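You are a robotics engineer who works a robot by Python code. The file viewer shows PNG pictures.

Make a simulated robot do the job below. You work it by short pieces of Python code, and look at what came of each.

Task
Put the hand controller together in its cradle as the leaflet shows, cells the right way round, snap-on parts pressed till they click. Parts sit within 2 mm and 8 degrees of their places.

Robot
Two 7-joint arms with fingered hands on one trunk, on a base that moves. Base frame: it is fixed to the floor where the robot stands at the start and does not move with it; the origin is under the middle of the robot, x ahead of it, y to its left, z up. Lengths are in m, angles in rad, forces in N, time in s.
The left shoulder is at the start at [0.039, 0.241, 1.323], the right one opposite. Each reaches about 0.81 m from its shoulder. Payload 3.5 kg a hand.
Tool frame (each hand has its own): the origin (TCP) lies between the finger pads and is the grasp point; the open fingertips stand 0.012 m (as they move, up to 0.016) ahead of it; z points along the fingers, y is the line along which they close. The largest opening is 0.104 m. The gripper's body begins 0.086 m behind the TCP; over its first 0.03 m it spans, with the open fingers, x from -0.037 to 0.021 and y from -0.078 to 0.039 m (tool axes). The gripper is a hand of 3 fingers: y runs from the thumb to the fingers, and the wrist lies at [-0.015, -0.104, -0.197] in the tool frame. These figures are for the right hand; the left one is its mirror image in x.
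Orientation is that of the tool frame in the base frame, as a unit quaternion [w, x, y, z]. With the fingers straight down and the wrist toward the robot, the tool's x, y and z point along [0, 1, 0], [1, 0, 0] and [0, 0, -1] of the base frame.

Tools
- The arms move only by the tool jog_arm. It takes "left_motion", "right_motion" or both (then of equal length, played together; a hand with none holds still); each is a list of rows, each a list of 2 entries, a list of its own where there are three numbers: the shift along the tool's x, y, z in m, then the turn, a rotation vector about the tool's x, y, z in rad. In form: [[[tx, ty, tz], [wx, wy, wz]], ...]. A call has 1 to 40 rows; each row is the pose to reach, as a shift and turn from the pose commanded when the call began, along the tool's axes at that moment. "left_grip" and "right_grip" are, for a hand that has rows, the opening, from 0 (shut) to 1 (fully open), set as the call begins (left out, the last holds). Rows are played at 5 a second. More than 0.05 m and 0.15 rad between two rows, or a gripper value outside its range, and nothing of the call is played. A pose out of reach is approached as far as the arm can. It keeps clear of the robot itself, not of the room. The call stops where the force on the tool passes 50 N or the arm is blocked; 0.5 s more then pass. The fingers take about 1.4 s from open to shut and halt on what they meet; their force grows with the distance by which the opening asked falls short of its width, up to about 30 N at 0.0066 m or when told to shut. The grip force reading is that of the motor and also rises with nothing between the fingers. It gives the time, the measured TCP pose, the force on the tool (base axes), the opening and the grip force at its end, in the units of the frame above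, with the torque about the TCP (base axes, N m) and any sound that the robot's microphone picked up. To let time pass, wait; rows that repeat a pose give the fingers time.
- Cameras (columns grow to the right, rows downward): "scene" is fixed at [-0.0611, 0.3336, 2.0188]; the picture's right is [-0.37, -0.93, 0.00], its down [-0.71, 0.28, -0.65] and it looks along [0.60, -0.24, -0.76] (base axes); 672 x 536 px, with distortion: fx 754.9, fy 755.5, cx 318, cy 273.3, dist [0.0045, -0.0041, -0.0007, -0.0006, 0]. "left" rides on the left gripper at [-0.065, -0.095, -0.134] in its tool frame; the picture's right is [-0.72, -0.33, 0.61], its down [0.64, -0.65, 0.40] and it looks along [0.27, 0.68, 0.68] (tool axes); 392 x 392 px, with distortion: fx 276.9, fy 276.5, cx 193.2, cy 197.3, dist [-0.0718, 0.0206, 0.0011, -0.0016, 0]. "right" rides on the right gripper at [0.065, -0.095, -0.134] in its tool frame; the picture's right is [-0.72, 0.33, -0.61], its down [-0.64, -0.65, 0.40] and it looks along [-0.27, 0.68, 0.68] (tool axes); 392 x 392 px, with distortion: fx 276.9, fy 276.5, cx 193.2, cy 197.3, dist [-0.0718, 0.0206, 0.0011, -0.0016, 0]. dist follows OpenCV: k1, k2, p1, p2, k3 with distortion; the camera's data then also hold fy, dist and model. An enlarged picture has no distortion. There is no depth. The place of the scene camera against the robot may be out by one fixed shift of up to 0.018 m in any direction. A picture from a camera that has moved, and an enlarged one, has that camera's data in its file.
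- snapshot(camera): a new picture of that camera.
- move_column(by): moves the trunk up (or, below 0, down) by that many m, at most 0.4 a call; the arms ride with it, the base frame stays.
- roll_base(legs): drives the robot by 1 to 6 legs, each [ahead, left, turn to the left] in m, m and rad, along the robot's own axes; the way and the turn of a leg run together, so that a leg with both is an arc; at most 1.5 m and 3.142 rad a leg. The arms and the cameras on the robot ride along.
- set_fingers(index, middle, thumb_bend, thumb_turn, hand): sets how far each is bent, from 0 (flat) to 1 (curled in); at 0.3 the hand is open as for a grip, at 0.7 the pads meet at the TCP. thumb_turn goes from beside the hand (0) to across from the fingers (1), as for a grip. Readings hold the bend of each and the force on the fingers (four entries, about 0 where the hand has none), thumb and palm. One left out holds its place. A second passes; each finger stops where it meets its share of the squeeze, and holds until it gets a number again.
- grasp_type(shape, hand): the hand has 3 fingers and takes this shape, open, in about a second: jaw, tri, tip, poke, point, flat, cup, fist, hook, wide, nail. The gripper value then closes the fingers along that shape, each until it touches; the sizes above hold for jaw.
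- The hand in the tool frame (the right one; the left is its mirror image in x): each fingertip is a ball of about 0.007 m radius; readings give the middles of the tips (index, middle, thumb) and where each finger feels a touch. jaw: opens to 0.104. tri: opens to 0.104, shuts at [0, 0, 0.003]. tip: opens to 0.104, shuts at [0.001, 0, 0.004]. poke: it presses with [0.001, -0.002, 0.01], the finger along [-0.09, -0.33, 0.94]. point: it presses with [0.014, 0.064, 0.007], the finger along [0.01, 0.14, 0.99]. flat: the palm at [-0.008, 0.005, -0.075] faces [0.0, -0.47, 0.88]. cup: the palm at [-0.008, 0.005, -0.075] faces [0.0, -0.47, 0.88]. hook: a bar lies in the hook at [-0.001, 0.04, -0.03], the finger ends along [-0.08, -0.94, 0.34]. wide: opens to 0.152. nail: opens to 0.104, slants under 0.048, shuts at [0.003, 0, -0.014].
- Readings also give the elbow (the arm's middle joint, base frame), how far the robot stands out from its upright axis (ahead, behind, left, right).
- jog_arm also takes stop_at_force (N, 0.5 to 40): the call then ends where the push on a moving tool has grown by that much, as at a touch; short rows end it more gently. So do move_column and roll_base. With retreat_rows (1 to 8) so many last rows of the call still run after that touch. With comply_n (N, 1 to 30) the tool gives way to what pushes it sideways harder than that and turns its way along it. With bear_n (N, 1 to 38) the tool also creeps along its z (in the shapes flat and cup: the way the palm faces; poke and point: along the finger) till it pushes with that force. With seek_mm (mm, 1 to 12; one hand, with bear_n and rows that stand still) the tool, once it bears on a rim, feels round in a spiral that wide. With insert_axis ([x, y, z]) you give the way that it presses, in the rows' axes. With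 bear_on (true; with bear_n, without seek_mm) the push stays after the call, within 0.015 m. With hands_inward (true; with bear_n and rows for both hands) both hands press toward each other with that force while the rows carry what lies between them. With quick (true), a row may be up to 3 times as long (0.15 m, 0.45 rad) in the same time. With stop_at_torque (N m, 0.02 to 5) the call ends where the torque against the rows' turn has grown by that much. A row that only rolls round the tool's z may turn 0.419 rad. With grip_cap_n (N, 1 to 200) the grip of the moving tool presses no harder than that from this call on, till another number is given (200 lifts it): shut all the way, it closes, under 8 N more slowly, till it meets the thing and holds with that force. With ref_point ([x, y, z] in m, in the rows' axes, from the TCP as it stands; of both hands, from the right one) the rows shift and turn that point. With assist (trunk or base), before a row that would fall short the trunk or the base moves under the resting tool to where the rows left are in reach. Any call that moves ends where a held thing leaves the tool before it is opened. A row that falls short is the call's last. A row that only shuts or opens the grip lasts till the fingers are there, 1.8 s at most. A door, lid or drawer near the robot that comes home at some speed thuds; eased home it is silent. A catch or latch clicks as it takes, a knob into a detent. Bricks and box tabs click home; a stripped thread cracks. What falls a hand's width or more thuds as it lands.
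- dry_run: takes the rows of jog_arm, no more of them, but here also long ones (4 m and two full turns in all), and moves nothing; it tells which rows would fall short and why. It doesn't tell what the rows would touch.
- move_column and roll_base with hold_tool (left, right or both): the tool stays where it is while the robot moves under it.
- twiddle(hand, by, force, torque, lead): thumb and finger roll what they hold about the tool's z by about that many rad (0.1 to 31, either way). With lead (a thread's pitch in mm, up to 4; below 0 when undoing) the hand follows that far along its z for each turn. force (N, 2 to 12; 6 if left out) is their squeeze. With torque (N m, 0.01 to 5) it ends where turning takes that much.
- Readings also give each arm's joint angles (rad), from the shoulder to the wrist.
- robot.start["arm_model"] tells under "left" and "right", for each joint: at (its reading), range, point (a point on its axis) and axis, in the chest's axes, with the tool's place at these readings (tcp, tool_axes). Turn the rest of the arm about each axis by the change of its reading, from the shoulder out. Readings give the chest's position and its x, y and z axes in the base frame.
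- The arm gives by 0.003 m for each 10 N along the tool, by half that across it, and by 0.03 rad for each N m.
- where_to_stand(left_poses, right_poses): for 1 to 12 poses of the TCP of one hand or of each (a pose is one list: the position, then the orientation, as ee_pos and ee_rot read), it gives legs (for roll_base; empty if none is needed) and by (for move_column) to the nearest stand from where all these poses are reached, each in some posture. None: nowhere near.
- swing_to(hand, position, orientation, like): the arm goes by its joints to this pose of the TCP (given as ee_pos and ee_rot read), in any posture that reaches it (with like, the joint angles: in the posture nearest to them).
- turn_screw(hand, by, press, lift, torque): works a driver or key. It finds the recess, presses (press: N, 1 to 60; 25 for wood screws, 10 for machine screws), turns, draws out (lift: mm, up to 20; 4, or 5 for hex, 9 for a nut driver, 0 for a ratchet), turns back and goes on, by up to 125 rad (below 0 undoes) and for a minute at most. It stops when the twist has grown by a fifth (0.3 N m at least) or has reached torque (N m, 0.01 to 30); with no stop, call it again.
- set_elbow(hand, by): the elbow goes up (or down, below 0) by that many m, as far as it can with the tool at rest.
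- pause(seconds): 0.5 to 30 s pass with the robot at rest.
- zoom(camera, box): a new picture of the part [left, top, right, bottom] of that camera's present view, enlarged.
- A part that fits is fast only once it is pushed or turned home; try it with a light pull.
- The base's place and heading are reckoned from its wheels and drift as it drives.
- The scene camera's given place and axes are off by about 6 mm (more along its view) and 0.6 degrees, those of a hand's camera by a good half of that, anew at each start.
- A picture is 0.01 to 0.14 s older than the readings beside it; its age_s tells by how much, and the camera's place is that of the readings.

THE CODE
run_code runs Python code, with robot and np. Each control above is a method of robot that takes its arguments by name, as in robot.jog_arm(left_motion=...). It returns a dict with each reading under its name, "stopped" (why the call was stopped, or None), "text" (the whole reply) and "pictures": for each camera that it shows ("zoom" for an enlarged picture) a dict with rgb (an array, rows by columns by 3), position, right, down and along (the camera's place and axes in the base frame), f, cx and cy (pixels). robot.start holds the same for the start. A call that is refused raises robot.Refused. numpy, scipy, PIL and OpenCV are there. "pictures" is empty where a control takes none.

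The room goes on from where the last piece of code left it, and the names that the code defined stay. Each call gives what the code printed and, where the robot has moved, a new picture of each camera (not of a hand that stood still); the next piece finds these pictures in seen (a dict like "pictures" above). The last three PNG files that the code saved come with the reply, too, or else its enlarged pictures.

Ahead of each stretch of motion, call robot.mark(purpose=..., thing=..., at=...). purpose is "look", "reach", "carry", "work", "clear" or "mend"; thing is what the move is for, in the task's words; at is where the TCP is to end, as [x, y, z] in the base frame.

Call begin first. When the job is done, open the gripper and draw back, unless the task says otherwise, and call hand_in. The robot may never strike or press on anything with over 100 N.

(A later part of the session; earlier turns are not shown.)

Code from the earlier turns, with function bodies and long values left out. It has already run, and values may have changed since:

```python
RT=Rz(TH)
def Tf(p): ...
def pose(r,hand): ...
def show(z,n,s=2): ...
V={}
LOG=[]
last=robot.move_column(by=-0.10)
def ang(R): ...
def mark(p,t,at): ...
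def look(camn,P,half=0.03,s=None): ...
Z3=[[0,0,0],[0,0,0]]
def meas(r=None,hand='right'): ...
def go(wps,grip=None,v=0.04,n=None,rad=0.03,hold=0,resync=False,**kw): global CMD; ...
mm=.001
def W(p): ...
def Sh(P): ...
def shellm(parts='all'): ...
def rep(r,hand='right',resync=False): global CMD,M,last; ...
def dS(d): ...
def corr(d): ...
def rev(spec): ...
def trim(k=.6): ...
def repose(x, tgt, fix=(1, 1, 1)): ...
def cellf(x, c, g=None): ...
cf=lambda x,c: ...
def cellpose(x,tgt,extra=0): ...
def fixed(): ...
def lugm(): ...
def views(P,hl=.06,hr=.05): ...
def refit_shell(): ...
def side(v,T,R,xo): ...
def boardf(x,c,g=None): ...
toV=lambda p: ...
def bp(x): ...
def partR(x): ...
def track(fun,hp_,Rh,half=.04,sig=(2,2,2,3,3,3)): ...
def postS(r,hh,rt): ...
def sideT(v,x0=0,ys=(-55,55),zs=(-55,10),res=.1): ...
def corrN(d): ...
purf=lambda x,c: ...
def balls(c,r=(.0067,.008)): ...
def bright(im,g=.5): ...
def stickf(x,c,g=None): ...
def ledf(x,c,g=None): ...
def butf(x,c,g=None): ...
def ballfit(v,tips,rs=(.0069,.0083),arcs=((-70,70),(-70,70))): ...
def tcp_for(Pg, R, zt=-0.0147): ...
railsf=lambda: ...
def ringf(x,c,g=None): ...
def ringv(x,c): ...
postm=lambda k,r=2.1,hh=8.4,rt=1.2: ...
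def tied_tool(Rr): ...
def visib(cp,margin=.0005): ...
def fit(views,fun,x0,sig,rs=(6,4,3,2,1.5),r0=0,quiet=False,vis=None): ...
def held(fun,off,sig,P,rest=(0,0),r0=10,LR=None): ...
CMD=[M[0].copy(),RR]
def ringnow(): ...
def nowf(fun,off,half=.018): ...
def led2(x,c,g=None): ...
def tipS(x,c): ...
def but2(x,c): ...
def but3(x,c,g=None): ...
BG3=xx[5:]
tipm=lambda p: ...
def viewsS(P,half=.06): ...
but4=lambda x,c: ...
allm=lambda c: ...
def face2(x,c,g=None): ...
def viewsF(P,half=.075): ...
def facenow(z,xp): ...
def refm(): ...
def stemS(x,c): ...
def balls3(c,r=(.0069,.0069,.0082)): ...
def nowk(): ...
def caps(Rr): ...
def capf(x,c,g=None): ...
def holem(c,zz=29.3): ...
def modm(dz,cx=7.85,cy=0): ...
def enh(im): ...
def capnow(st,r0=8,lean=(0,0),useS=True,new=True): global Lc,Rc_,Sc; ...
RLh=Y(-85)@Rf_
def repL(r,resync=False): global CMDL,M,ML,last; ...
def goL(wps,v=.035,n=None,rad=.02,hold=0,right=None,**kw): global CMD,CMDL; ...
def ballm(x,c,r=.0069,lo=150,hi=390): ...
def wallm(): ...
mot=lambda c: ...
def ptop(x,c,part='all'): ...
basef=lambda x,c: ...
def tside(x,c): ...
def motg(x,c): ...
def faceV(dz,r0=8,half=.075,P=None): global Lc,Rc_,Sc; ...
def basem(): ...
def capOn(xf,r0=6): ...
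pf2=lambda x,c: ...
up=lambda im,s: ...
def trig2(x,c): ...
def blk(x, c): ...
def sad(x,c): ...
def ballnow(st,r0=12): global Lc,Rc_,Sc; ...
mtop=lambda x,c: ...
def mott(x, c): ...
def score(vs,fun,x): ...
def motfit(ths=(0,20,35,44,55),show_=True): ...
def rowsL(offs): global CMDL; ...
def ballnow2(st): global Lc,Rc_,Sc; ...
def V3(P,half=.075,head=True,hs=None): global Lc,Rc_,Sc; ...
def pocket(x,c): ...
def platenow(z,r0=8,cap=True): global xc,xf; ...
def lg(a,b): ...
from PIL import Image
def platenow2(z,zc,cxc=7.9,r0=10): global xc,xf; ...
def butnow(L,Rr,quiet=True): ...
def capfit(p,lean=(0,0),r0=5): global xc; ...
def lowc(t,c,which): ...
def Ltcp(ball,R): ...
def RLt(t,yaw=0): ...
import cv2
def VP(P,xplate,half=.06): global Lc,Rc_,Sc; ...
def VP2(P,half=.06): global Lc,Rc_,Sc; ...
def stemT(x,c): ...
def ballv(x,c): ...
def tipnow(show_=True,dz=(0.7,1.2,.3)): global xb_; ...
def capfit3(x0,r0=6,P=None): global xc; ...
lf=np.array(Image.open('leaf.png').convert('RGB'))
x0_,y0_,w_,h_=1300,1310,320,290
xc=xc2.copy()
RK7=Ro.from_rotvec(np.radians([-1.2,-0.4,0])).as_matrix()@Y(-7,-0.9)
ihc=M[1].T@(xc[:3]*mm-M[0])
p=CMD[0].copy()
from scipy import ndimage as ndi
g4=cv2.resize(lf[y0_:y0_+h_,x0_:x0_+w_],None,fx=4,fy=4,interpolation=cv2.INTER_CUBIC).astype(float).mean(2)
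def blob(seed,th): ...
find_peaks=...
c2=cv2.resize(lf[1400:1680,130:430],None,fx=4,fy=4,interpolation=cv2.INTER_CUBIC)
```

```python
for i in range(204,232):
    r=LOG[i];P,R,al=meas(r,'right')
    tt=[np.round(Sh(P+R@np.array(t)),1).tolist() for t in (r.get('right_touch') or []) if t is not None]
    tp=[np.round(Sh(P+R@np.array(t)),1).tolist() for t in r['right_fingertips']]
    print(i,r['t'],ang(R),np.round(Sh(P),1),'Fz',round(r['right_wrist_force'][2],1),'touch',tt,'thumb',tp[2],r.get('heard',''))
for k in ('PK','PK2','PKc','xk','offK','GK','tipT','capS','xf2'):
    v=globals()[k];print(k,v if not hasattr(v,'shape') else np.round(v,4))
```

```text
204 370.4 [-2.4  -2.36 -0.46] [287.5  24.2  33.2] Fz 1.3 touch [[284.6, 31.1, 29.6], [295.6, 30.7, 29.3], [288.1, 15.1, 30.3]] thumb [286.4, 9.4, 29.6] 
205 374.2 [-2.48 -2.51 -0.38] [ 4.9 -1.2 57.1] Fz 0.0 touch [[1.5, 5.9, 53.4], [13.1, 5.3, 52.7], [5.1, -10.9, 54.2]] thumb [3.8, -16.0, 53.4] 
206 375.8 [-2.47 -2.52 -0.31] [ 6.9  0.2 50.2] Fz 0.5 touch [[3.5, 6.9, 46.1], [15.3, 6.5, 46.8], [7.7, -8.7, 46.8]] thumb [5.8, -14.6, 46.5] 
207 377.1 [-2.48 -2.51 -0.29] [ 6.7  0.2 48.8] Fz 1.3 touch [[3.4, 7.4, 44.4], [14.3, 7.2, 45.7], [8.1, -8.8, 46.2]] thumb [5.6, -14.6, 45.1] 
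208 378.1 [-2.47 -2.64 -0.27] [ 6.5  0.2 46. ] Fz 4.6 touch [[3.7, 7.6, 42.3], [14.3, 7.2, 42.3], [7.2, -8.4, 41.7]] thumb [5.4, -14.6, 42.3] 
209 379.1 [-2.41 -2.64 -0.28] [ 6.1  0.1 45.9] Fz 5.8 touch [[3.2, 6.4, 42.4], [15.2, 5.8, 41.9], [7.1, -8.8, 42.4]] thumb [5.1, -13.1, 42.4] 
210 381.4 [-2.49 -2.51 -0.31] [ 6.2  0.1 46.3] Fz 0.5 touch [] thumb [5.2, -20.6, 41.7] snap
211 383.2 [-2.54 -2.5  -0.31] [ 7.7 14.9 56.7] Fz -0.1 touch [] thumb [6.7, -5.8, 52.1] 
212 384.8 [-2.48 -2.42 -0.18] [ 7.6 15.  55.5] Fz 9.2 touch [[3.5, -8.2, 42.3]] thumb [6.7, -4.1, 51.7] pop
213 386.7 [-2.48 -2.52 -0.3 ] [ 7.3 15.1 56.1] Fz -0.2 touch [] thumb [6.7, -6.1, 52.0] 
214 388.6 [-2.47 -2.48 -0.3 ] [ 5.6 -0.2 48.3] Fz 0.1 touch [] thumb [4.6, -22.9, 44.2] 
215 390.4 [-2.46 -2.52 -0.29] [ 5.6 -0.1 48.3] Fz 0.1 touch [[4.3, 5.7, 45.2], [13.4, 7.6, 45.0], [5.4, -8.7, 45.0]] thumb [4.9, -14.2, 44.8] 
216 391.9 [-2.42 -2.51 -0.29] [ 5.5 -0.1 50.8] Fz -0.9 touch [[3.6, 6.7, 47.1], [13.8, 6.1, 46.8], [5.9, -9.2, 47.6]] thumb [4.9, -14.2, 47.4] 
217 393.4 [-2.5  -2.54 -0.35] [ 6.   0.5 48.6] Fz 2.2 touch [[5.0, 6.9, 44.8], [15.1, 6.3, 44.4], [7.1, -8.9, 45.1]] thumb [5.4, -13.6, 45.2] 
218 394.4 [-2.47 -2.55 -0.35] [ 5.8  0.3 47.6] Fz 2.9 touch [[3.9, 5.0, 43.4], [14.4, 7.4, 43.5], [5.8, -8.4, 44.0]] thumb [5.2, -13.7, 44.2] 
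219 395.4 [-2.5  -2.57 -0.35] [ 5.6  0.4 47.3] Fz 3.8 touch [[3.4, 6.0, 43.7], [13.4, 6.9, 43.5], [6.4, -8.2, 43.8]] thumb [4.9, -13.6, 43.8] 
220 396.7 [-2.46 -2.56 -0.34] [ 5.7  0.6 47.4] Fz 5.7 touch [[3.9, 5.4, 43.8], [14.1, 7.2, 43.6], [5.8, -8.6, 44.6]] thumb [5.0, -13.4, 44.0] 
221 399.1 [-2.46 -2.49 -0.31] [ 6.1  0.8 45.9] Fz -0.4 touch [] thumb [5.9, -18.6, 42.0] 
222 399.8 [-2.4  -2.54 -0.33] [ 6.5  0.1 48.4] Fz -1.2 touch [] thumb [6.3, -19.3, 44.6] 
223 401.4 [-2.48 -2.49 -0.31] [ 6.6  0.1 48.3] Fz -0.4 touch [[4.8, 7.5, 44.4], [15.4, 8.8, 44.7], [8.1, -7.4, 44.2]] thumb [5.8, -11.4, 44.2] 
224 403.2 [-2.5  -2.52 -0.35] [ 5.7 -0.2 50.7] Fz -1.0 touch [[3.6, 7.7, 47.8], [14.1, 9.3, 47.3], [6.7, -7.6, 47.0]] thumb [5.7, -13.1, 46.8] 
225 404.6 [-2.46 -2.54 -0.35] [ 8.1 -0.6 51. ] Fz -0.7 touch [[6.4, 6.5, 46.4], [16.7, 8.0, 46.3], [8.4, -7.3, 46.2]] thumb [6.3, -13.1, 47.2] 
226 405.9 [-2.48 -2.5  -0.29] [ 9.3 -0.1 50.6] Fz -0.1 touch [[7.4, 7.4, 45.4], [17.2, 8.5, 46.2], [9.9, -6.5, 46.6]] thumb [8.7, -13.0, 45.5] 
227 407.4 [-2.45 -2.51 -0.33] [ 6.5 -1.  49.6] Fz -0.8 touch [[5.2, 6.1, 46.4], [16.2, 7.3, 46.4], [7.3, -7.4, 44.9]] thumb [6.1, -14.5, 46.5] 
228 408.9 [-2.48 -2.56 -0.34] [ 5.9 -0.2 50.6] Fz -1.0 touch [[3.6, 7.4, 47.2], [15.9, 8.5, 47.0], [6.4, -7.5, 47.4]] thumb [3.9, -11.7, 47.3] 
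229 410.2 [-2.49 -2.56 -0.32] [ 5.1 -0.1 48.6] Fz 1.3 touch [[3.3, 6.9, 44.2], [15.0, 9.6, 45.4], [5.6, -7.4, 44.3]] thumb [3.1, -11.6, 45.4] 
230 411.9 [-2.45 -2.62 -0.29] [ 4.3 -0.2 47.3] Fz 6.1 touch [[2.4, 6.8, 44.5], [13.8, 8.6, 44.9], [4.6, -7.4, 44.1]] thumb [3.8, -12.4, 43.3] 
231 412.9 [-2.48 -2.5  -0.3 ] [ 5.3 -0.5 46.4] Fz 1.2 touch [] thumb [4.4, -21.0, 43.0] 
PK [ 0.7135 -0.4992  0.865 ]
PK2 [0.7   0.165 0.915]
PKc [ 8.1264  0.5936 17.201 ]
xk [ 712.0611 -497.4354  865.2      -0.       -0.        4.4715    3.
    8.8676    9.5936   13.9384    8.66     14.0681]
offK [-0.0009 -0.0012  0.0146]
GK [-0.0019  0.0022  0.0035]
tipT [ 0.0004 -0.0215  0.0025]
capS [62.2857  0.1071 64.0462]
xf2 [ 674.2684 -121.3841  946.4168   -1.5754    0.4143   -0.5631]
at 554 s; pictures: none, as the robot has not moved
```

```python
def meas2(r,hand='right'):
    al=meas(r,hand)[2];P2,R2=pose(r,hand);R2=RT.T@R2
    return (al[1]+al[2])/2,R2
for i in list(range(105,124))+list(range(204,232))+list(range(261,len(LOG))):
    r=LOG[i];P,R=meas2(r)
    if i>261 and abs(Sh(P)[0]-6)>8: continue
    tt=[np.round(Sh(P+R@np.array(t)),1).tolist() for t in (r.get('right_touch') or []) if t is not None]
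    print(i,r['t'],ang(R),np.round(Sh(P),1),'Fz',round(r['right_wrist_force'][2],1),r.get('right_mean force',[0,0,'-'])[2],'touch',tt,r.get('heard',''))
```

```text
5]] snap
122 227.0 [-1.31 -4.45  0.33] [10.8  3.4 20. ] Fz 5.5 4.36 touch [[9.7, -21.5, 26.4]] 
123 228.9 [2.98 0.02 0.26] [31.1  2.9 54.5] Fz 0.0 - touch [] 
204 370.4 [-0.07 -3.05 -0.08] [428.4  36.   25.9] Fz 1.3 - touch [[425.3, 42.8, 22.4], [436.3, 42.9, 22.0], [429.4, 27.0, 22.9]] 
205 374.2 [-0.16 -3.24  0.05] [ 4.6 -2.1 61.7] Fz 0.0 - touch [[0.8, 5.0, 58.2], [12.5, 4.8, 57.4], [5.2, -11.7, 58.8]] 
206 375.8 [-0.16 -3.18  0.14] [ 7.6 -0.  51.4] Fz 0.5 - touch [[3.9, 6.6, 47.4], [15.7, 6.7, 48.1], [8.7, -8.8, 47.9]] 
207 377.1 [-0.16 -3.18  0.14] [ 7.2 -0.  49.2] Fz 1.3 - touch [[3.7, 7.2, 45.0], [14.6, 7.3, 46.2], [9.0, -8.9, 46.5]] 
208 378.1 [-0.16 -3.44  0.17] [ 7.   0.1 45.1] Fz 4.6 1.78 touch [[3.9, 7.3, 41.5], [14.5, 7.4, 41.4], [8.1, -8.5, 40.7]] 
209 379.1 [-0.16 -3.44  0.17] [ 6.4 -0.2 44.9] Fz 5.8 5.15 touch [[3.3, 6.0, 41.6], [15.3, 6.0, 40.9], [7.7, -9.0, 41.3]] 
210 381.4 [-0.26 -3.18  0.15] [ 6.5 -0.2 45.6] Fz 0.5 0.4 touch [] snap
211 383.2 [-0.26 -3.18  0.15] [ 8.9 22.1 61.1] Fz -0.1 - touch [] 
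212 384.8 [-0.16 -3.06  0.34] [ 8.7 22.2 59.3] Fz 9.2 7.1 touch [[5.4, -1.0, 45.9]] pop
213 386.7 [-0.16 -3.18  0.14] [ 8.1 22.3 60.2] Fz -0.2 - touch [] 
214 388.6 [-0.16 -3.18  0.14] [ 5.6 -0.6 48.5] Fz 0.1 - touch [] 
215 390.4 [-0.16 -3.18  0.14] [ 5.6 -0.5 48.5] Fz 0.1 0.02 touch [[4.0, 5.3, 45.5], [13.1, 7.6, 45.2], [5.7, -9.0, 45.1]] 
216 391.9 [-0.16 -3.18  0.14] [ 5.5 -0.5 52.3] Fz -0.9 - touch [[3.3, 6.3, 48.7], [13.5, 6.1, 48.3], [6.2, -9.5, 49.0]] 
217 393.4 [-0.16 -3.24  0.05] [ 6.3  0.5 49. ] Fz 2.2 - touch [[4.9, 6.9, 45.2], [15.1, 6.7, 44.8], [7.7, -8.9, 45.3]] 
218 394.4 [-0.16 -3.24  0.05] [ 6.   0.2 47.5] Fz 2.9 2.28 touch [[3.8, 4.8, 43.4], [14.2, 7.7, 43.4], [6.3, -8.4, 43.8]] 
219 395.4 [-0.16 -3.24  0.05] [ 5.6  0.4 47. ] Fz 3.8 3.66 touch [[3.1, 5.9, 43.5], [13.2, 7.3, 43.3], [6.7, -8.1, 43.4]] 
220 396.7 [-0.16 -3.24  0.05] [ 5.7  0.7 47.2] Fz 5.7 4.8 touch [[3.8, 5.4, 43.7], [13.9, 7.7, 43.4], [6.3, -8.5, 44.3]] 
221 399.1 [-0.16 -3.18  0.14] [ 6.4  0.9 44.9] Fz -0.4 - touch [] 
222 399.8 [-0.07 -3.24  0.04] [ 7.  -0.2 48.7] Fz -1.2 - touch [] 
223 401.4 [-0.16 -3.18  0.14] [ 7.2 -0.1 48.5] Fz -0.4 0.38 touch [[5.0, 7.3, 44.8], [15.5, 9.0, 45.0], [8.9, -7.5, 44.3]] 
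224 403.2 [-0.16 -3.24  0.05] [ 5.8 -0.6 52.1] Fz -1.0 -0.84 touch [[3.3, 7.2, 49.4], [13.7, 9.3, 48.8], [7.1, -7.9, 48.3]] 
225 404.6 [-0.16 -3.24  0.05] [ 9.4 -1.2 52.5] Fz -0.7 -0.48 touch [[7.3, 5.9, 48.1], [17.7, 7.8, 47.9], [9.9, -7.8, 47.6]] 
226 405.9 [-0.16 -3.18  0.14] [11.2 -0.4 52.1] Fz -0.1 -0.44 touch [[9.0, 7.0, 47.0], [18.7, 8.5, 47.6], [12.0, -6.8, 47.9]] 
227 407.4 [-0.16 -3.18  0.14] [ 7.  -1.8 50.6] Fz -0.8 - touch [[5.4, 5.3, 47.5], [16.3, 6.9, 47.3], [8.0, -8.1, 45.7]] 
228 408.9 [-0.16 -3.24  0.05] [ 6.1 -0.6 51.9] Fz -1.0 -0.7 touch [[3.5, 6.9, 48.7], [15.7, 8.5, 48.4], [6.9, -7.8, 48.7]] 
229 410.2 [-0.16 -3.24  0.05] [ 4.9 -0.4 49.1] Fz 1.3 - touch [[2.8, 6.6, 44.7], [14.4, 9.7, 45.9], [5.7, -7.7, 44.6]] 
230 411.9 [-0.16 -3.34  0.11] [ 3.7 -0.6 47. ] Fz 6.1 3.93 touch [[1.5, 6.4, 44.3], [12.9, 8.6, 44.7], [4.2, -7.7, 43.8]] 
231 412.9 [-0.16 -3.18  0.14] [ 5.1 -1.1 45.7] Fz 1.2 - touch [] 
261 467.2 [-0.   -2.93  0.11] [ 6.7 -0.7 50.3] Fz -0.2 - touch [] 
262 469.4 [-0.16 -2.93  0.12] [ 6.9 -0.4 50.1] Fz -1.0 -0.14 touch [] 
263 471.1 [-0.16 -2.93  0.12] [ 6.2  0.3 48.9] Fz 1.1 0.12 touch [[4.6, 5.7, 46.2], [14.0, 7.2, 45.6], [7.0, -8.5, 45.2]] 
264 471.8 [-0.16 -2.93  0.12] [ 6.2  0.3 48.9] Fz -0.3 - touch [[4.0, 6.6, 45.0], [14.5, 7.0, 45.0], [7.6, -8.3, 45.7]] 
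265 472.5 [-0.16 -2.93  0.12] [ 6.8  0.9 48.8] Fz -0.6 - touch [[5.0, 7.0, 45.9], [15.1, 7.9, 45.1], [7.1, -7.8, 45.0]] 
266 473.7 [-0.16 -2.93  0.12] [ 5.5  1.2 46.6] Fz 2.7 2.35 touch [[4.1, 6.6, 44.1], [14.1, 9.2, 42.8], [7.0, -7.2, 43.0]] 
267 475.1 [-0.16 -3.08  0.08] [ 4.7  0.7 45.6] Fz 5.3 5.22 touch [[2.3, 7.0, 43.2], [13.4, 8.4, 42.5], [5.8, -8.0, 42.0]] 
268 476.2 [-0.32 -3.09  0.09] [ 6.4  1.2 45.7] Fz 3.6 3.41 touch [[3.5, 7.4, 41.9], [13.8, 8.6, 42.5], [7.5, -7.5, 42.4]] 
269 477.3 [-0.16 -2.86  0.21] [ 6.8  1.5 46.4] Fz 0.1 0.37 touch [[3.3, 7.9, 43.8], [16.1, 8.6, 42.2], [7.3, -7.5, 42.4]] 
270 478.4 [-0.16 -2.99  0.02] [ 7.1  1.  49.6] Fz -0.6 -0.05 touch [[3.7, 6.7, 47.6], [15.1, 8.4, 46.0], [8.4, -7.9, 46.1]] 
271 480.3 [-0.16 -2.99  0.02] [ 3.4  0.5 57.8] Fz -0.2 - touch [[1.7, 6.7, 55.5], [11.5, 9.5, 53.9], [4.2, -8.8, 54.1]] 
272 482.3 [-0.16 -2.99  0.02] [ 5.9  1.  50.5] Fz 0.1 - touch [[4.3, 7.2, 47.5], [14.2, 10.1, 47.3], [7.0, -7.5, 47.3]] 
273 483.6 [-0.16 -2.99  0.02] [ 5.8  0.3 49.2] Fz -0.2 0.03 touch [[3.5, 7.2, 46.4], [13.6, 7.9, 46.7], [6.5, -9.0, 45.3]] 
274 484.9 [-0.16 -0.92  0.05] [ 6.   0.8 48.9] Fz -0.3 0.38 touch [[4.3, 6.7, 45.2], [14.0, 8.1, 45.7], [7.4, -8.1, 45.8]] 
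275 486.2 [-0.1  -1.11  0.17] [ 5.1  2.4 45.6] Fz 4.3 2.68 touch [[3.8, 8.3, 42.2], [13.2, 9.9, 42.2], [7.5, -6.8, 42.9]] 
276 488.9 [-0.1  -0.92  0.05] [ 6.   1.5 45.2] Fz -0.2 -0.02 touch [] 
277 489.9 [-0.1  -0.92  0.05] [ 6.2  1.2 48.1] Fz -0.3 - touch [] 
278 491.5 [-0.1  -0.92  0.05] [ 6.3  1.2 48. ] Fz 0.6 -0.04 touch [[3.4, 7.6, 44.3], [14.4, 9.5, 44.1], [7.5, -7.0, 45.3]] 
279 492.6 [-0.1  -0.92  0.05] [ 6.5  2.5 50.2] Fz 0.5 0.37 touch [[3.7, 10.3, 46.1], [14.8, 10.4, 46.4], [7.3, -5.2, 46.9]] 
280 494.5 [-0.1  -0.92  0.05] [ 7.1  1.1 48.1] Fz 3.2 1.77 touch [[4.0, 9.0, 44.1], [14.8, 10.0, 44.6], [8.2, -6.8, 44.8]] 
281 495.8 [-0.1  -1.21  0.24] [ 5.7  0.4 45.6] Fz 9.9 7.34 touch [[3.4, 6.6, 42.1], [14.0, 8.6, 42.9], [7.0, -6.5, 43.2]] 
282 497.6 [ 5.24 -0.82 -0.05] [ 6.9  0.3 47.2] Fz 0.4 1.11 touch [[4.1, 7.8, 43.8], [14.8, 9.7, 43.5], [8.7, -7.4, 44.0]] 
283 498.9 [ 5.24 -0.82 -0.05] [ 5.7  0.4 50.2] Fz 0.0 -0.11 touch [[3.1, 6.6, 46.1], [13.5, 10.8, 45.5], [7.6, -7.2, 46.9]] 
284 500.4 [ 5.24 -0.82 -0.05] [ 5.2 -1.  48.2] Fz 1.4 1.26 touch [[3.3, 5.8, 44.1], [12.0, 8.5, 44.0], [7.1, -8.2, 44.7]] 
285 501.8 [ 5.24 -0.98 -0.09] [ 5.7 -0.5 46.2] Fz 4.1 3.43 touch [[1.3, 6.2, 42.0], [12.5, 9.1, 43.6], [7.0, -7.7, 43.2]] 
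286 504.6 [ 5.24 -0.82 -0.05] [ 5.8  1.  44.8] Fz -0.2 0.09 touch [] 
287 507.1 [-6.93 -0.67  0.06] [ 6.   0.1 46.8] Fz 0.1 - touch [] 
288 508.5 [-6.93 -0.67  0.06] [ 6.   0.6 47.3] Fz 0.3 - touch [] 
289 509.2 [-6.93 -0.67  0.06] [ 6.   0.9 46.9] Fz 0.2 - touch [] 
290 510.9 [-6.93 -0.67  0.06] [ 6.1  0.6 47.1] Fz -0.2 -0.08 touch [] snap
291 512.6 [-6.93 -0.83  0.04] [ 6.5 -0.1 47.3] Fz -0.5 0.27 touch [] 
292 514.7 [-6.93 -0.85  0.2 ] [ 7.2  0.4 47.5] Fz 1.0 0.34 touch [[5.1, 4.9, 43.1], [17.9, 8.0, 44.1], [7.9, -6.9, 45.7]] 
293 517.3 [-7.09 -0.85  0.2 ] [ 7.5 -0.4 52.8] Fz -0.8 -0.87 touch [[6.4, 2.8, 50.4], [18.8, 6.6, 49.1], [7.6, -8.4, 49.5]] pop
294 519.3 [-7.09 -0.99  0.01] [ 8.8  2.  59.5] Fz -0.5 - touch [[7.5, 6.5, 56.3], [20.0, 9.5, 55.5], [9.4, -5.3, 56.2]] 
299 529.1 [-3.15 -0.76  0.1 ] [10.2  0.8 61.9] Fz -0.6 - touch [[8.5, 4.6, 58.4], [20.2, 8.5, 58.1], [11.9, -5.8, 58.9]] 
300 530.5 [-3.06  0.32  0.06] [ 4.9 -0.5 54.6] Fz 0.4 - touch [[3.1, 3.2, 49.8], [15.3, 6.0, 49.9], [6.4, -6.9, 51.3]] 
301 532.2 [-3.06  0.32  0.06] [ 5.4 -1.  48. ] Fz -0.5 -0.08 touch [[3.1, 2.9, 43.8], [16.2, 6.2, 43.3], [6.9, -8.2, 44.8]] 
302 534.0 [-3.06  0.32  0.06] [ 5.3 -0.1 49.8] Fz 0.2 - touch [] 
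308 544.9 [-3.06 -0.89 -0.09] [ 5.1  0.7 47.9] Fz -0.8 - touch [] 
309 546.5 [-3.06 -0.89 -0.09] [ 6.4 -0.1 48.3] Fz -0.4 - touch [] 
310 548.1 [-2.99 -0.99 -0.02] [ 6.8 -0.6 48.1] Fz 0.8 0.5 touch [[4.4, 5.4, 43.8], [15.6, 5.7, 44.7], [7.9, -8.3, 45.0]] 
311 549.4 [-3.06 -1.05 -0.12] [ 6.6  0.6 49.1] Fz 0.2 -0.35 touch [[3.9, 7.4, 45.6], [14.8, 8.0, 45.6], [7.0, -7.6, 46.3]] 
312 550.9 [-7.   -1.04 -1.23] [ 6.7  0.3 58.3] Fz 0.0 - touch [[4.1, 7.1, 54.5], [16.4, 7.7, 54.4], [7.0, -7.3, 54.9]] 
313 552.0 [-7.25 -1.2  -1.25] [ 5.1 -0.1 54.9] Fz 0.3 - touch [[2.9, 6.0, 50.7], [14.7, 6.7, 51.6], [5.1, -8.4, 52.3]] 
314 554.3 [-7.09 -1.29 -1.18] [ 5.9  1.1 48.8] Fz -0.3 -0.23 touch [[3.2, 7.5, 45.0], [16.5, 8.3, 45.4], [6.9, -6.8, 45.9]]
at 554 s; pictures: none, as the robot has not moved
```

```python
mark('work','thumb cap',M[0]+[0,0,-.002])
rw=[[[-0.0002,-0.0003,0],[0,0,0]]]+[[[-0.0004,-0.0006,0],[0,0,0]]]*5
r=rep(robot.jog_arm(right_motion=rw,bear_n=6,right_grip=0,grip_cap_n=10));CMD[0]=M[0]+[0,0,-.0015]
print(np.round(Tf(last['right_wrist_force']),1))
L,Rr,S=VP2(W((0,0,40)))
capfit3(np.r_[W((8.3,-.6,32.0))*1000,0,0],r0=10);butnow(Lc,Rc_)
```

```text
t 555.7 meas [674.4, -74.1, 920.2] [-7.1, -1.5, -1.0] cmd [674.6, -73.8, 922.9] F [0.1, 0.3, 6.2] open 0.0094 grip 10.2 [5.3, 5.4, 0.0, 0.1, 9.6, 0.1]
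   tips [[6.4, 8.4, 3.9], [-11.7, 12.0, 4.2], [-0.2, -12.7, 3.7]] touch [[1.8, 5.5, 4.2], [-8.5, 7.9, 4.2], [-0.9, -7.9, 2.3]] q [1.5, 0.07, -1.74, 1.73, 0.73, -1.67, 1.92]
[0.7 0.  6.2]
tie right [ 8. -7.] q 0.55 d [-0.3  0.2 -1.1  0.5  0.3 -0.9] rms 0.54
tie right [0. 0.] q 0.60 d [-0.4  0.2 -1.   0.5  0.3 -1. ] rms 0.55
tie left [-1. -1.] q 0.71 d [-1.9  0.6 -0.2  0.   1.5 -1.9] rms 0.51
tie left [0. 0.] q 0.71 d [-1.9  0.7 -0.2  0.1  1.5 -2. ] rms 0.50
fit [673.49 -76.47 906.14   0.39  -0.42] +- [0.08 0.14 0.06 0.65 0.38] w [0.21, 0.11]
cap [ 8.16 -0.73 32.54] in hand [-2.3 -0.9 14.1]
buttons [[-10.08, -13.51, 21.87], [-9.16, 12.74, 21.89]] socket [ 8.38 -0.39 21.88]
at 556 s; pictures: scene, a.png
```

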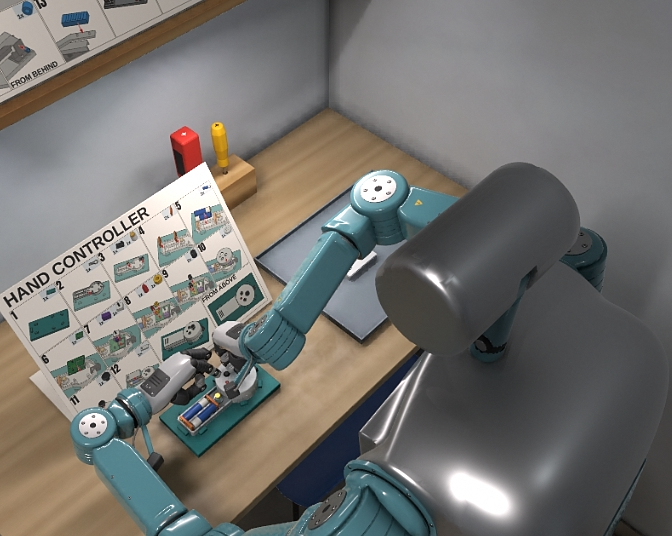

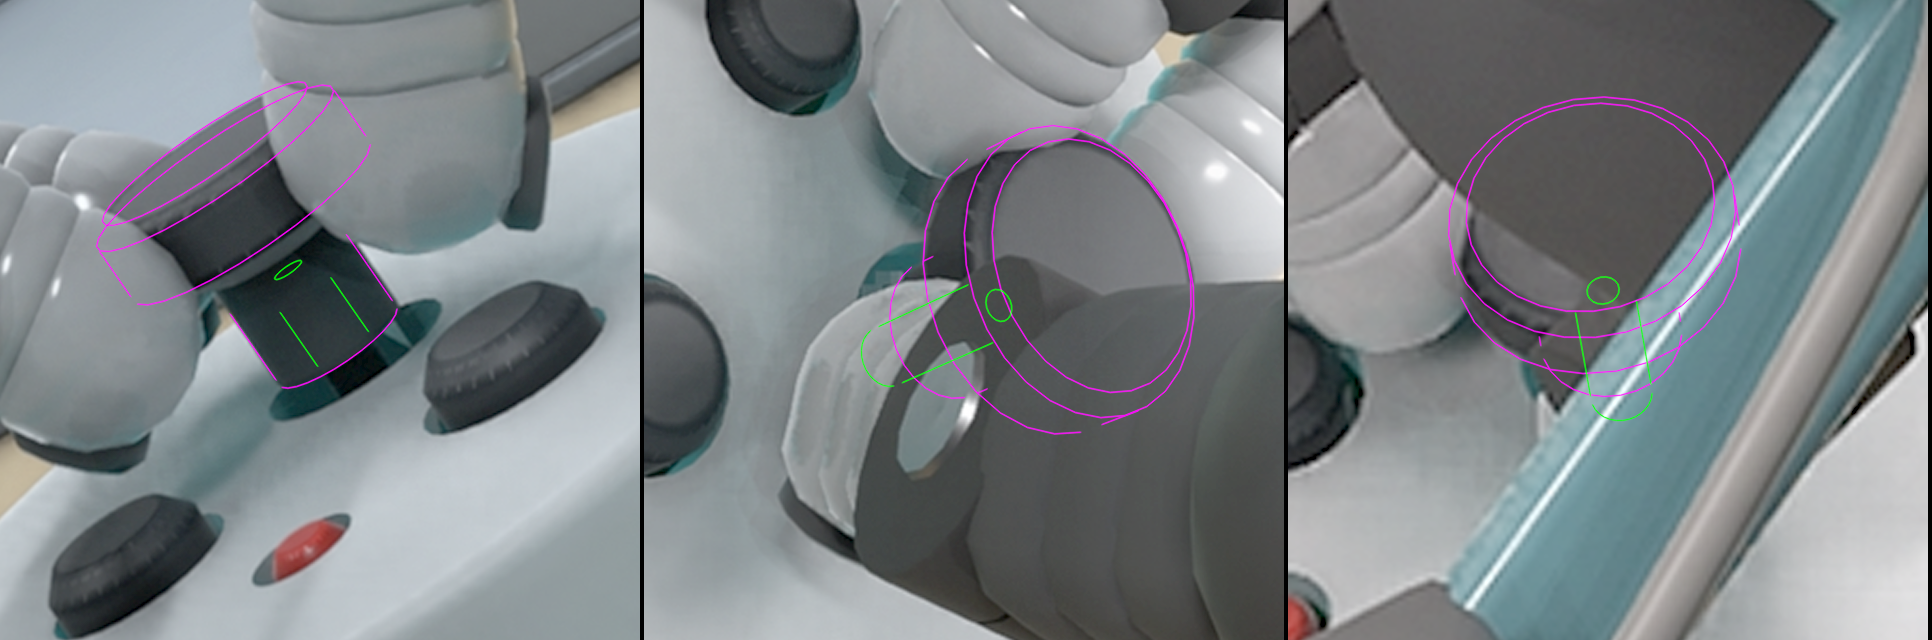

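```python
r=rep(robot.jog_arm(right_motion=[Z3]*5,bear_n=10,right_grip=0,grip_cap_n=13));CMD[0]=M[0]+[0,0,-.003]
print(np.round(Tf(last['right_wrist_force']),1),np.round(Tf(last['right_wrist_torque']),2))
L,Rr,S=VP2(W((0,0,40)))
capfit3(np.r_[W((8.3,-.6,32.0))*1000,0,0],r0=10);butnow(Lc,Rc_)
```

```text
t 556.9 meas [674.8, -73.9, 917.5] [-7.1, -1.5, -0.9] cmd [674.4, -74.1, 918.7] F [0.2, 0.3, 8.0] open 0.0101 grip 13.1 [7.2, 8.6, 0.0, 0.1, 13.8, 0.0]
   tips [[5.8, 8.7, 3.4], [-11.7, 12.0, 4.2], [-0.2, -12.7, 3.7]] touch [[2.5, 5.9, 2.9], [-9.0, 8.3, 3.8], [-0.7, -8.3, 3.3]] q [1.5, 0.07, -1.75, 1.73, 0.73, -1.67, 1.92]
   >> heard: snap
[-0.6  0.3  8.9] [0.   0.   0.03]
tie right [ 7. -9.] q 0.55 d [-1.  -0.7 -0.2  0.   0.5 -1.5] rms 0.58
tie right [0. 1.] q 0.59 d [-1.1 -0.6 -0.1 -0.2  0.4 -1.3] rms 0.58
tie left [ 2. -1.] q 0.71 d [-1.9  0.8 -0.3 -0.   1.4 -1.9] rms 0.51
tie left [-1.  1.] q 0.71 d [-1.9  0.8 -0.2  0.1  1.4 -2. ] rms 0.50
fit [673.62 -76.83 904.94  -0.85  -0.17] +- [0.09 0.15 0.06 0.63 0.41] w [0.19, 0.1]
cap [ 8.51 -0.6  31.34] in hand [-2.8 -1.1 12.6]
buttons [[-10.08, -13.5, 21.86], [-9.26, 12.66, 21.9]] socket [ 8.33 -0.42 21.88]
at 557 s; pictures: scene, a.png
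```

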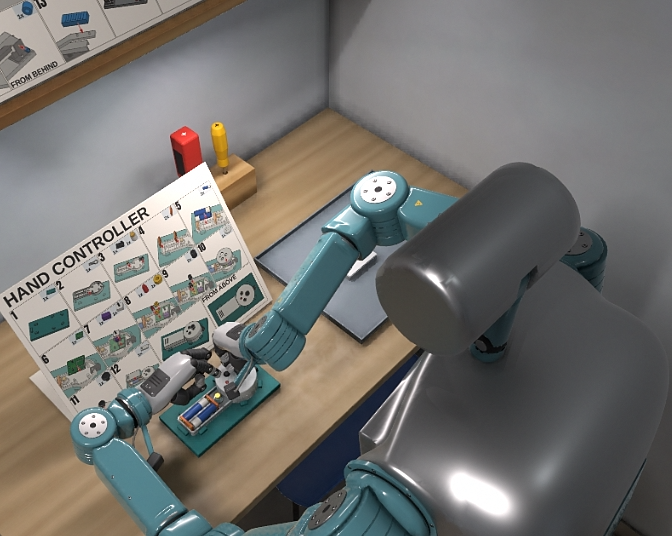

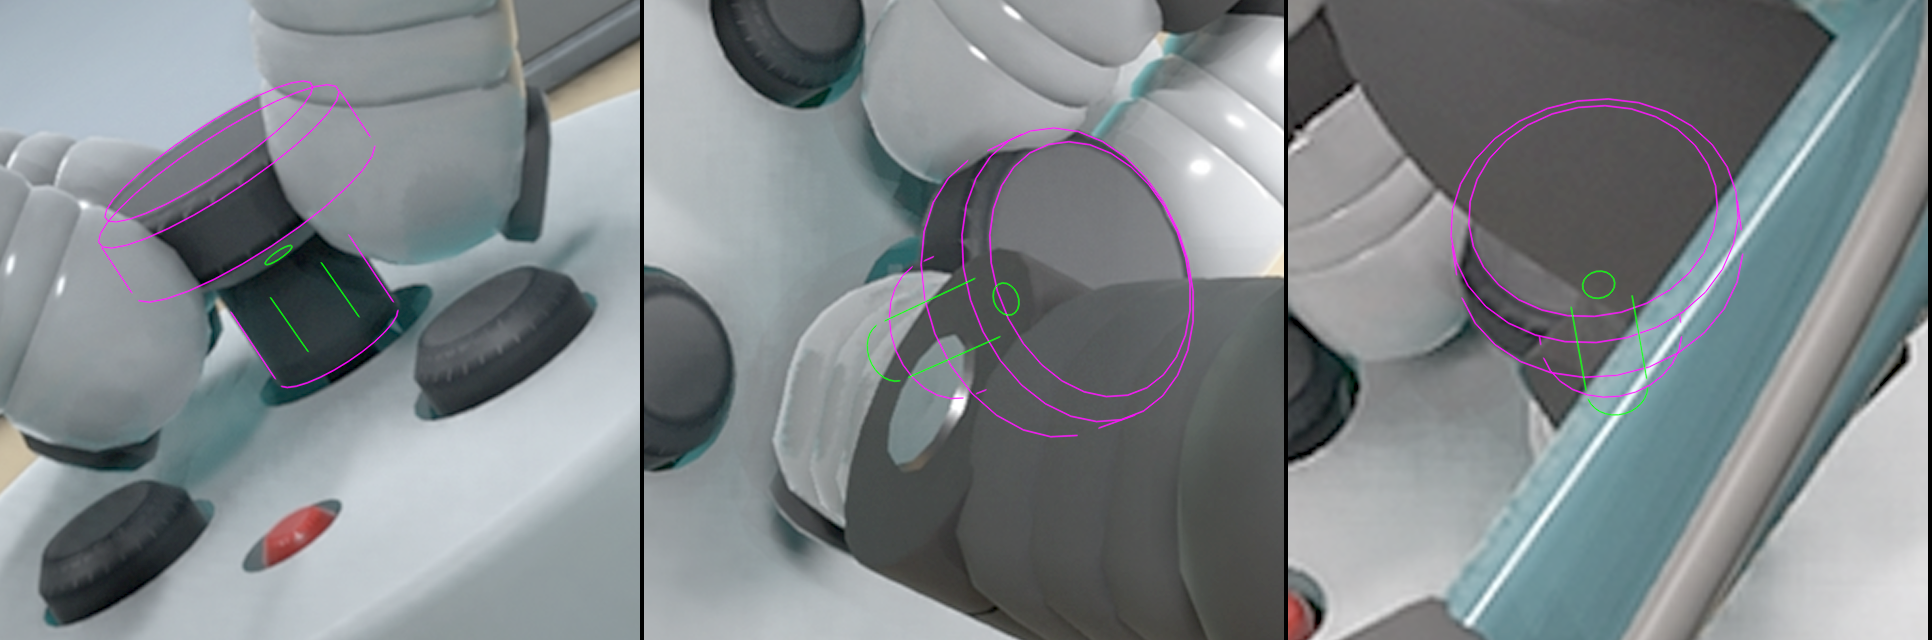

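```python
mark('clear','thumb cap',M[0]+dS((40,0,14)))
go([(CMD[0]+[0,0,.0036],RK7)],grip=0,n=5,hold=2,grip_cap_n=6)
```

```text
t 558.4 meas [673.8, -74.4, 918.7] [-7.1, -1.4, -1.1] cmd [674.8, -73.9, 918.1] F [0.1, -0.5, 3.3] open 0.0101 grip 5.7 [3.5, 5.9, 0.0, 0.1, 6.8, 0.1]
   tips [[5.6, 9.6, 3.9], [-11.7, 12.0, 4.2], [-0.4, -13.7, 3.0]] touch [[2.8, 7.6, 4.2], [-8.2, 8.2, 4.3], [-1.1, -7.6, 3.0]] q [1.5, 0.07, -1.74, 1.73, 0.73, -1.67, 1.92]
at 558 s; pictures: scene
```

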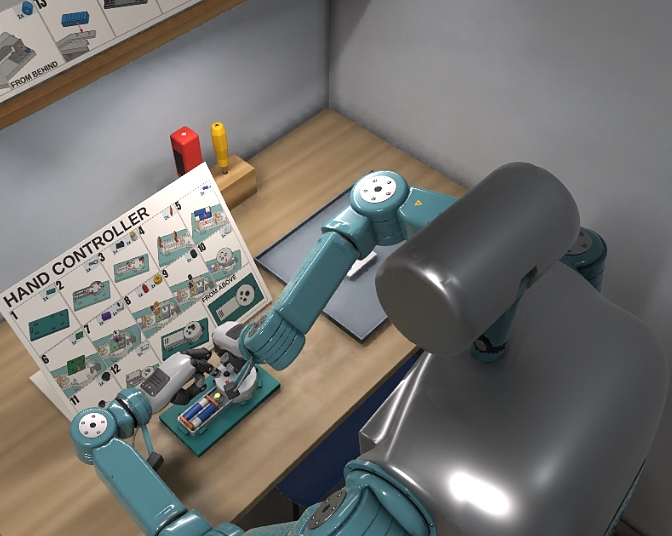

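```python
mark('work','thumb cap (light pull check)',M[0]+[0,0,.002])
go([(CMD[0]+[0,0,.0029],RK7)],n=4,hold=2)
L,Rr,S=VP2(W((0,0,40)))
capfit3(np.r_[W((8.4,-.6,32.3))*1000,0,0],r0=10)
def butnow(L,Rr,quiet=True,z=21.7):
    out=[]
    fb=lambda x,c:rev([('c',BG3[0],BG3[1],180),('c',BG3[2],BG3[3],180)])(np.r_[x[:3],0,0],c)
    for sy in (-1,1):
        x=fit([L,Rr],fb,np.r_[W((-9.7,13*sy-.4,z))*1000],[1.5,1.5,1.],r0=8,vis=visib(caps(Rr)),quiet=quiet);out.append(x)
    P=np.array([Sh(x[:3]*mm) for x in out]);print('buttons',P.round(2).tolist())
    return out,fb
butnow(Lc,Rc_,z=22.3);
```

```text
t 559.7 meas [673.9, -74.5, 918.8] [-7.1, -1.3, -1.2] cmd [674.8, -73.9, 921.0] F [0.8, -0.3, 0.6] open 0.01 grip 5.8 [3.6, 5.5, 0.0, 0.0, 6.6, 0.1]
   tips [[5.6, 9.6, 3.9], [-11.7, 12.0, 4.2], [-0.4, -13.7, 3.0]] touch [[1.9, 7.3, 3.9], [-8.0, 8.0, 3.6], [-0.6, -7.3, 3.9]] q [1.5, 0.07, -1.74, 1.73, 0.74, -1.67, 1.92]
tie right [ 6. -4.] q 0.60 d [-0.8  0.1  0.2 -0.   0.2 -1.1] rms 0.59
tie right [0. 0.] q 0.62 d [-0.8  0.1  0.2 -0.   0.2 -1.1] rms 0.58
tie left [ 3. -2.] q 0.72 d [-1.8  0.5 -0.3  0.1  0.9 -1.9] rms 0.52
tie left [0. 0.] q 0.73 d [-1.8  0.6 -0.3  0.1  0.7 -2. ] rms 0.52
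fit [673.23 -76.95 905.04  -0.2   -0.27] +- [0.08 0.12 0.06 0.59 0.35] w [0.21, 0.12]
cap [ 8.64 -0.99 31.44] in hand [-2.2 -0.7 13.8]
buttons [[-9.95, -13.95, 21.9], [-9.14, 12.32, 21.95]]
at 560 s; pictures: scene, a.png
```

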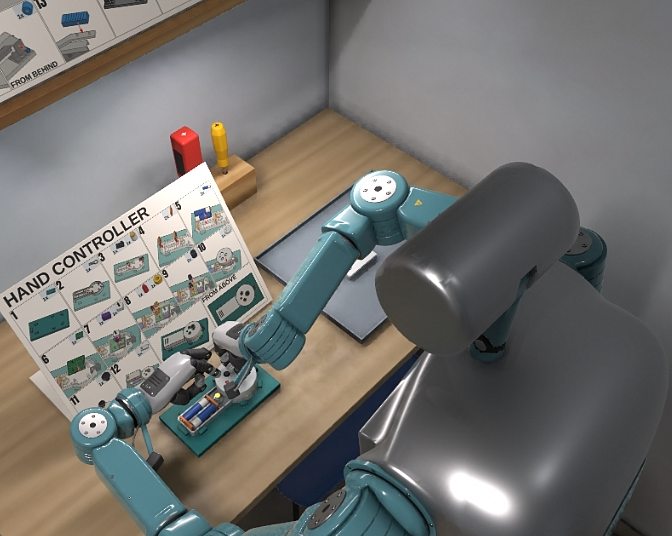

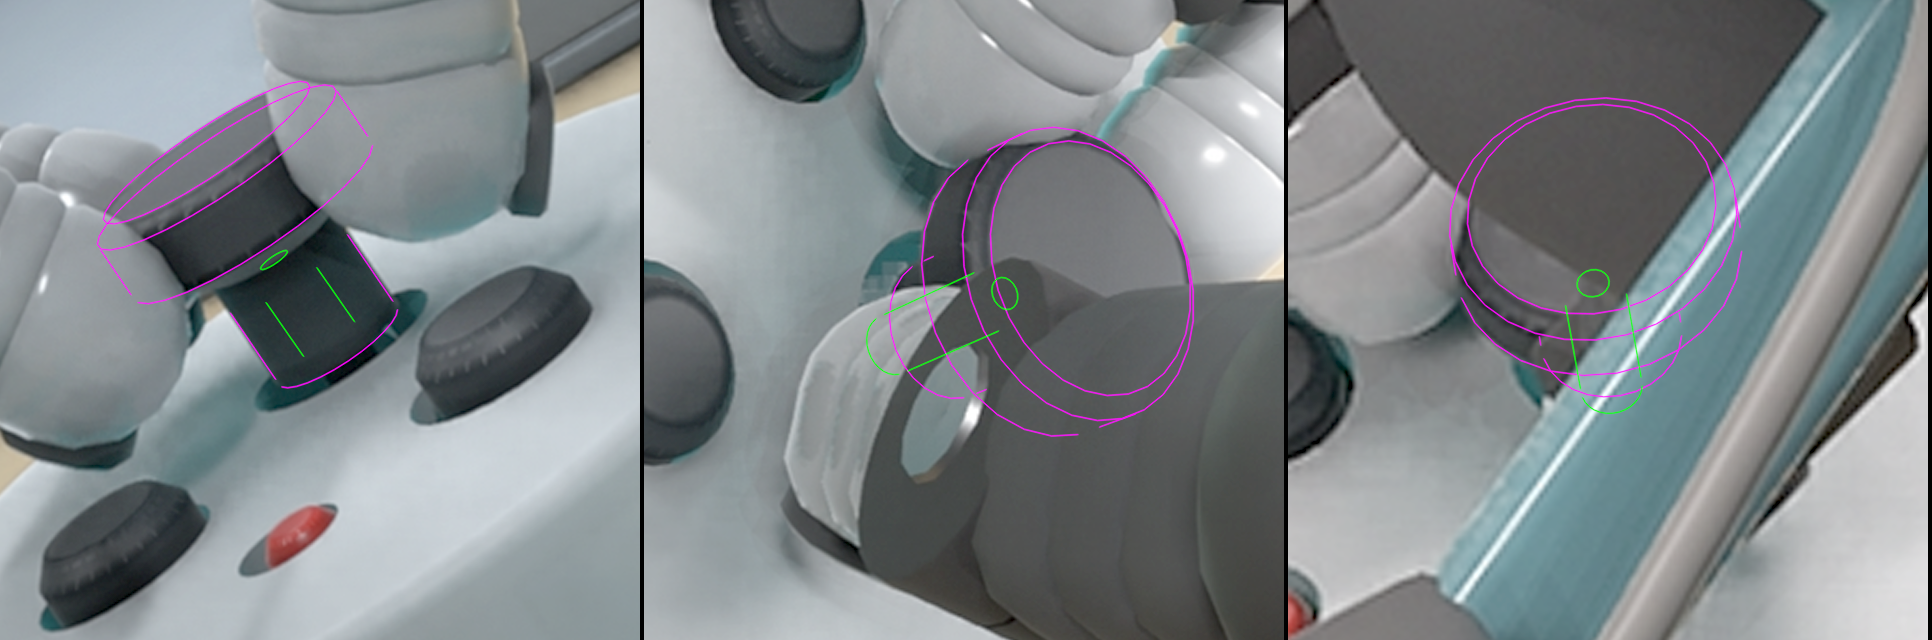

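```python
import inspect
P1=CMD[0]+dS((0,0,26))
mark('clear','thumb cap',P1)
r=go([(CMD[0]+[0,0,.0003],CMD[1])],grip=.34,n=2,hold=3)
print(last['right_opening'],last['right_finger forces'],last['right_wrist_force'],last['text'][-200:])
```

```text
t 561.9 meas [674.1, -75.0, 920.0] [-7.1, -1.3, -1.2] cmd [674.8, -73.9, 921.3] F [0.1, -0.4, 0.3] open 0.0326 grip 0.0 [0.0, 0.0, 0.0, 0.0, 0.0, 0.0]
   tips [[5.7, 24.8, 3.6], [-10.8, 25.2, 4.1], [-0.2, -25.1, 3.5]] touch [] q [1.5, 0.07, -1.74, 1.73, 0.74, -1.67, 1.92]
0.0326 [0.0, 0.0, 0.0, 0.0, 0.0, 0.0] [-0.1, -0.1, -0.6] ding: [0.2611, -0.0408, 0.519]
stands out: [0.556, 0.24, 0.37, 0.302]
chest position: [0.2949, -0.0224, 1.2252]
chest axes: [[0.8635, 0.4917, -0.1127], [-0.4948, 0.869, 0.0], [0.0979, 0.0558, 0.9936]]
at 562 s; pictures: scene, right
```

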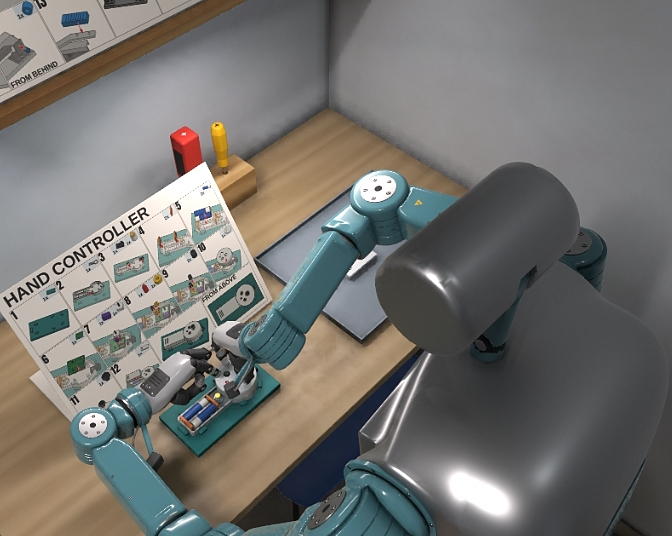

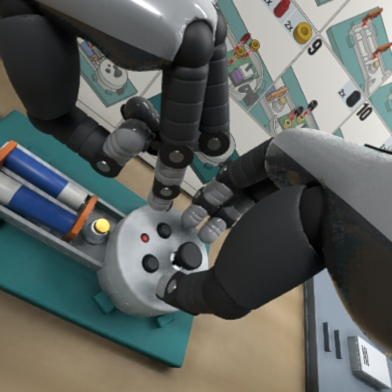

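```python
L,Rr,S=VP2(W((8,-1,34)))
capfit3(xc)
print(RLh, ang(RLh) if 'ang' in globals() else None)
print(type(V), V.keys())
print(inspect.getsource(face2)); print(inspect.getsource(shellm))
```

```text
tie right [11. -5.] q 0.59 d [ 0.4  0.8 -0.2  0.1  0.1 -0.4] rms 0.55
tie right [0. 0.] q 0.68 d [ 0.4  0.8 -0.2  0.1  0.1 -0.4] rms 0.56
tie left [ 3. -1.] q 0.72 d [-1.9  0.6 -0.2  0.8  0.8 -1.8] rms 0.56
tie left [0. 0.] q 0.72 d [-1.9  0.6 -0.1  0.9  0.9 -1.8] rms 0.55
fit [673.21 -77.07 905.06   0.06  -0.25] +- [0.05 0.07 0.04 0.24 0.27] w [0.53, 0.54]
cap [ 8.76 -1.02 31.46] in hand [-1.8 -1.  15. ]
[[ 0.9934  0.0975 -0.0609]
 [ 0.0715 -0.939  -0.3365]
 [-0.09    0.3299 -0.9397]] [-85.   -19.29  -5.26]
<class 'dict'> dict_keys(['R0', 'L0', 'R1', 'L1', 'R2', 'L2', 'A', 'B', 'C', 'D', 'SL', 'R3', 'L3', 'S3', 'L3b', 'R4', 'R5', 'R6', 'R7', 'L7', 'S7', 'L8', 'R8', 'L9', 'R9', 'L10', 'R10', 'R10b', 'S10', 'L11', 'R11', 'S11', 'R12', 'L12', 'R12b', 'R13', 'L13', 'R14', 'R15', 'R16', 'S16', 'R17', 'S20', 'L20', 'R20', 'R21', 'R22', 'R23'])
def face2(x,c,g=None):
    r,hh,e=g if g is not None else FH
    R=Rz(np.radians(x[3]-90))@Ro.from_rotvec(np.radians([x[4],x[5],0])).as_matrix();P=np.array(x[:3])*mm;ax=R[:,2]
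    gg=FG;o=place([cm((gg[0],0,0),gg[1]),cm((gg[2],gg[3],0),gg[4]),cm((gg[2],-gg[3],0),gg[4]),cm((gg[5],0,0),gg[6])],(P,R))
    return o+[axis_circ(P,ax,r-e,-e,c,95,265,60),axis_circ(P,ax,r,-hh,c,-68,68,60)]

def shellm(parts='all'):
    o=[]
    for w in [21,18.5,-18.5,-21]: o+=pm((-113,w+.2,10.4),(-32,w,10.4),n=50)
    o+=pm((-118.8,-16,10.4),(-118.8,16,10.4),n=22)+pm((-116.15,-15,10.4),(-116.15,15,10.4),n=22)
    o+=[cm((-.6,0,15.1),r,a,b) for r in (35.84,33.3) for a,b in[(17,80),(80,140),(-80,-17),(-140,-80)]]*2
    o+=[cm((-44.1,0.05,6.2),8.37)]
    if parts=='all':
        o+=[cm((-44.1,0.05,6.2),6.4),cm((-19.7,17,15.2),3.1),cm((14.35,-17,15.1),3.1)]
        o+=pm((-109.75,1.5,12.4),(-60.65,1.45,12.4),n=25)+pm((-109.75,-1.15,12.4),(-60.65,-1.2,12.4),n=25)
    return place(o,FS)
at 562 s; pictures: a.png
```

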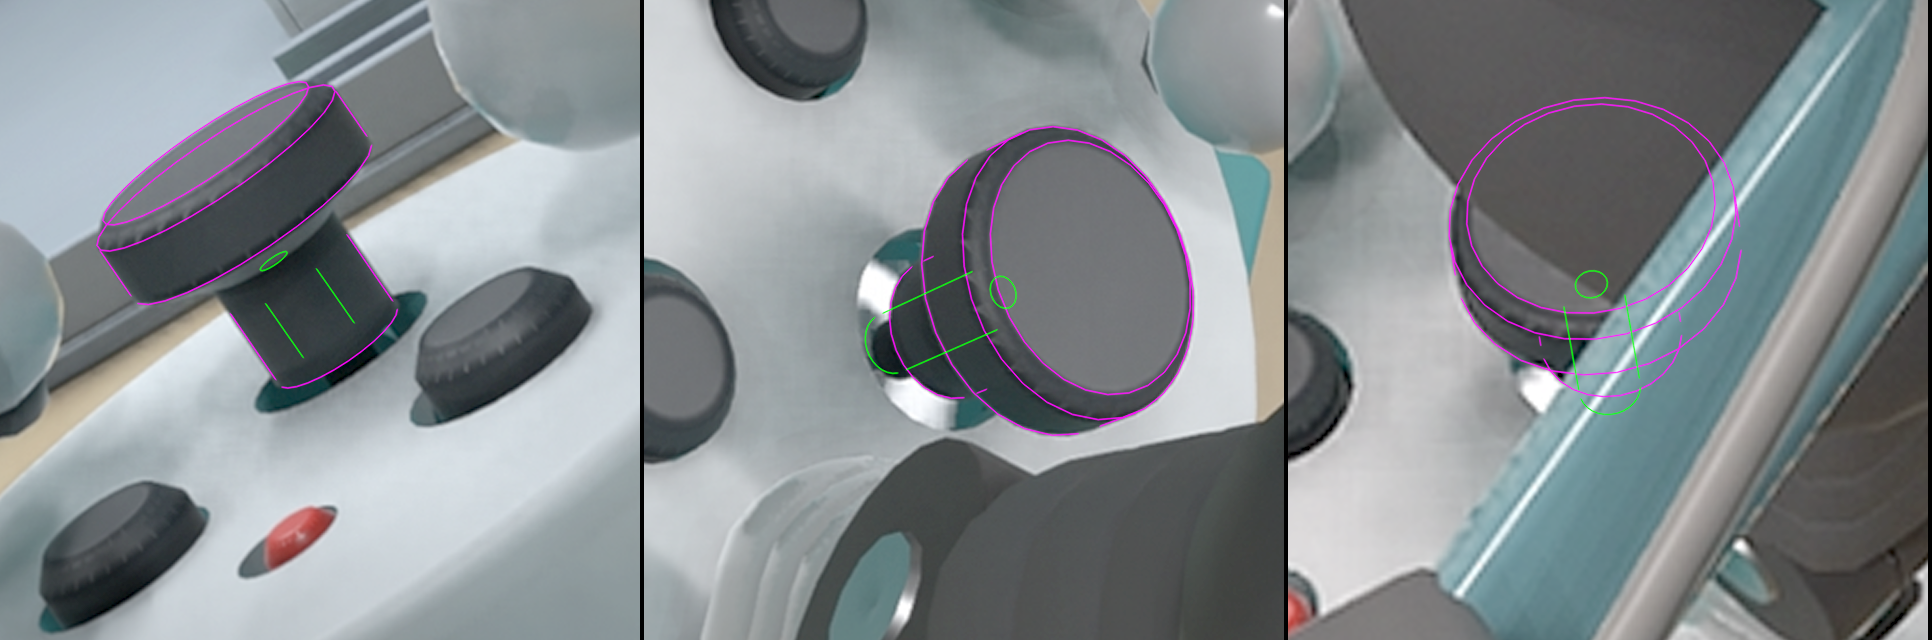

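```python
import os
print(os.getcwd(), sorted(os.listdir('.'))[:60])
im=np.array(Image.open('leaf.png').convert('RGB'));print(im.shape)
s=min(1,1900/im.shape[1]);show(im,'a',s)
v=look('right',W((-75,0,15)),.06,4);show(v,'b',min(1,1000/v['rgb'].shape[1]))
show(V['C'],'c',2 if V['C']['rgb'].shape[1]<900 else 1)
```

```text
/workdir/runs/start0 ['.link', '.mark', '.new', '.shown', 'a.png', 'b.png', 'c.png', 'leaf.png', 'now.json', 'pics', 'printed.txt']
(1750, 2400, 3)
at 562 s; pictures: a.png, b.png, c.png
```

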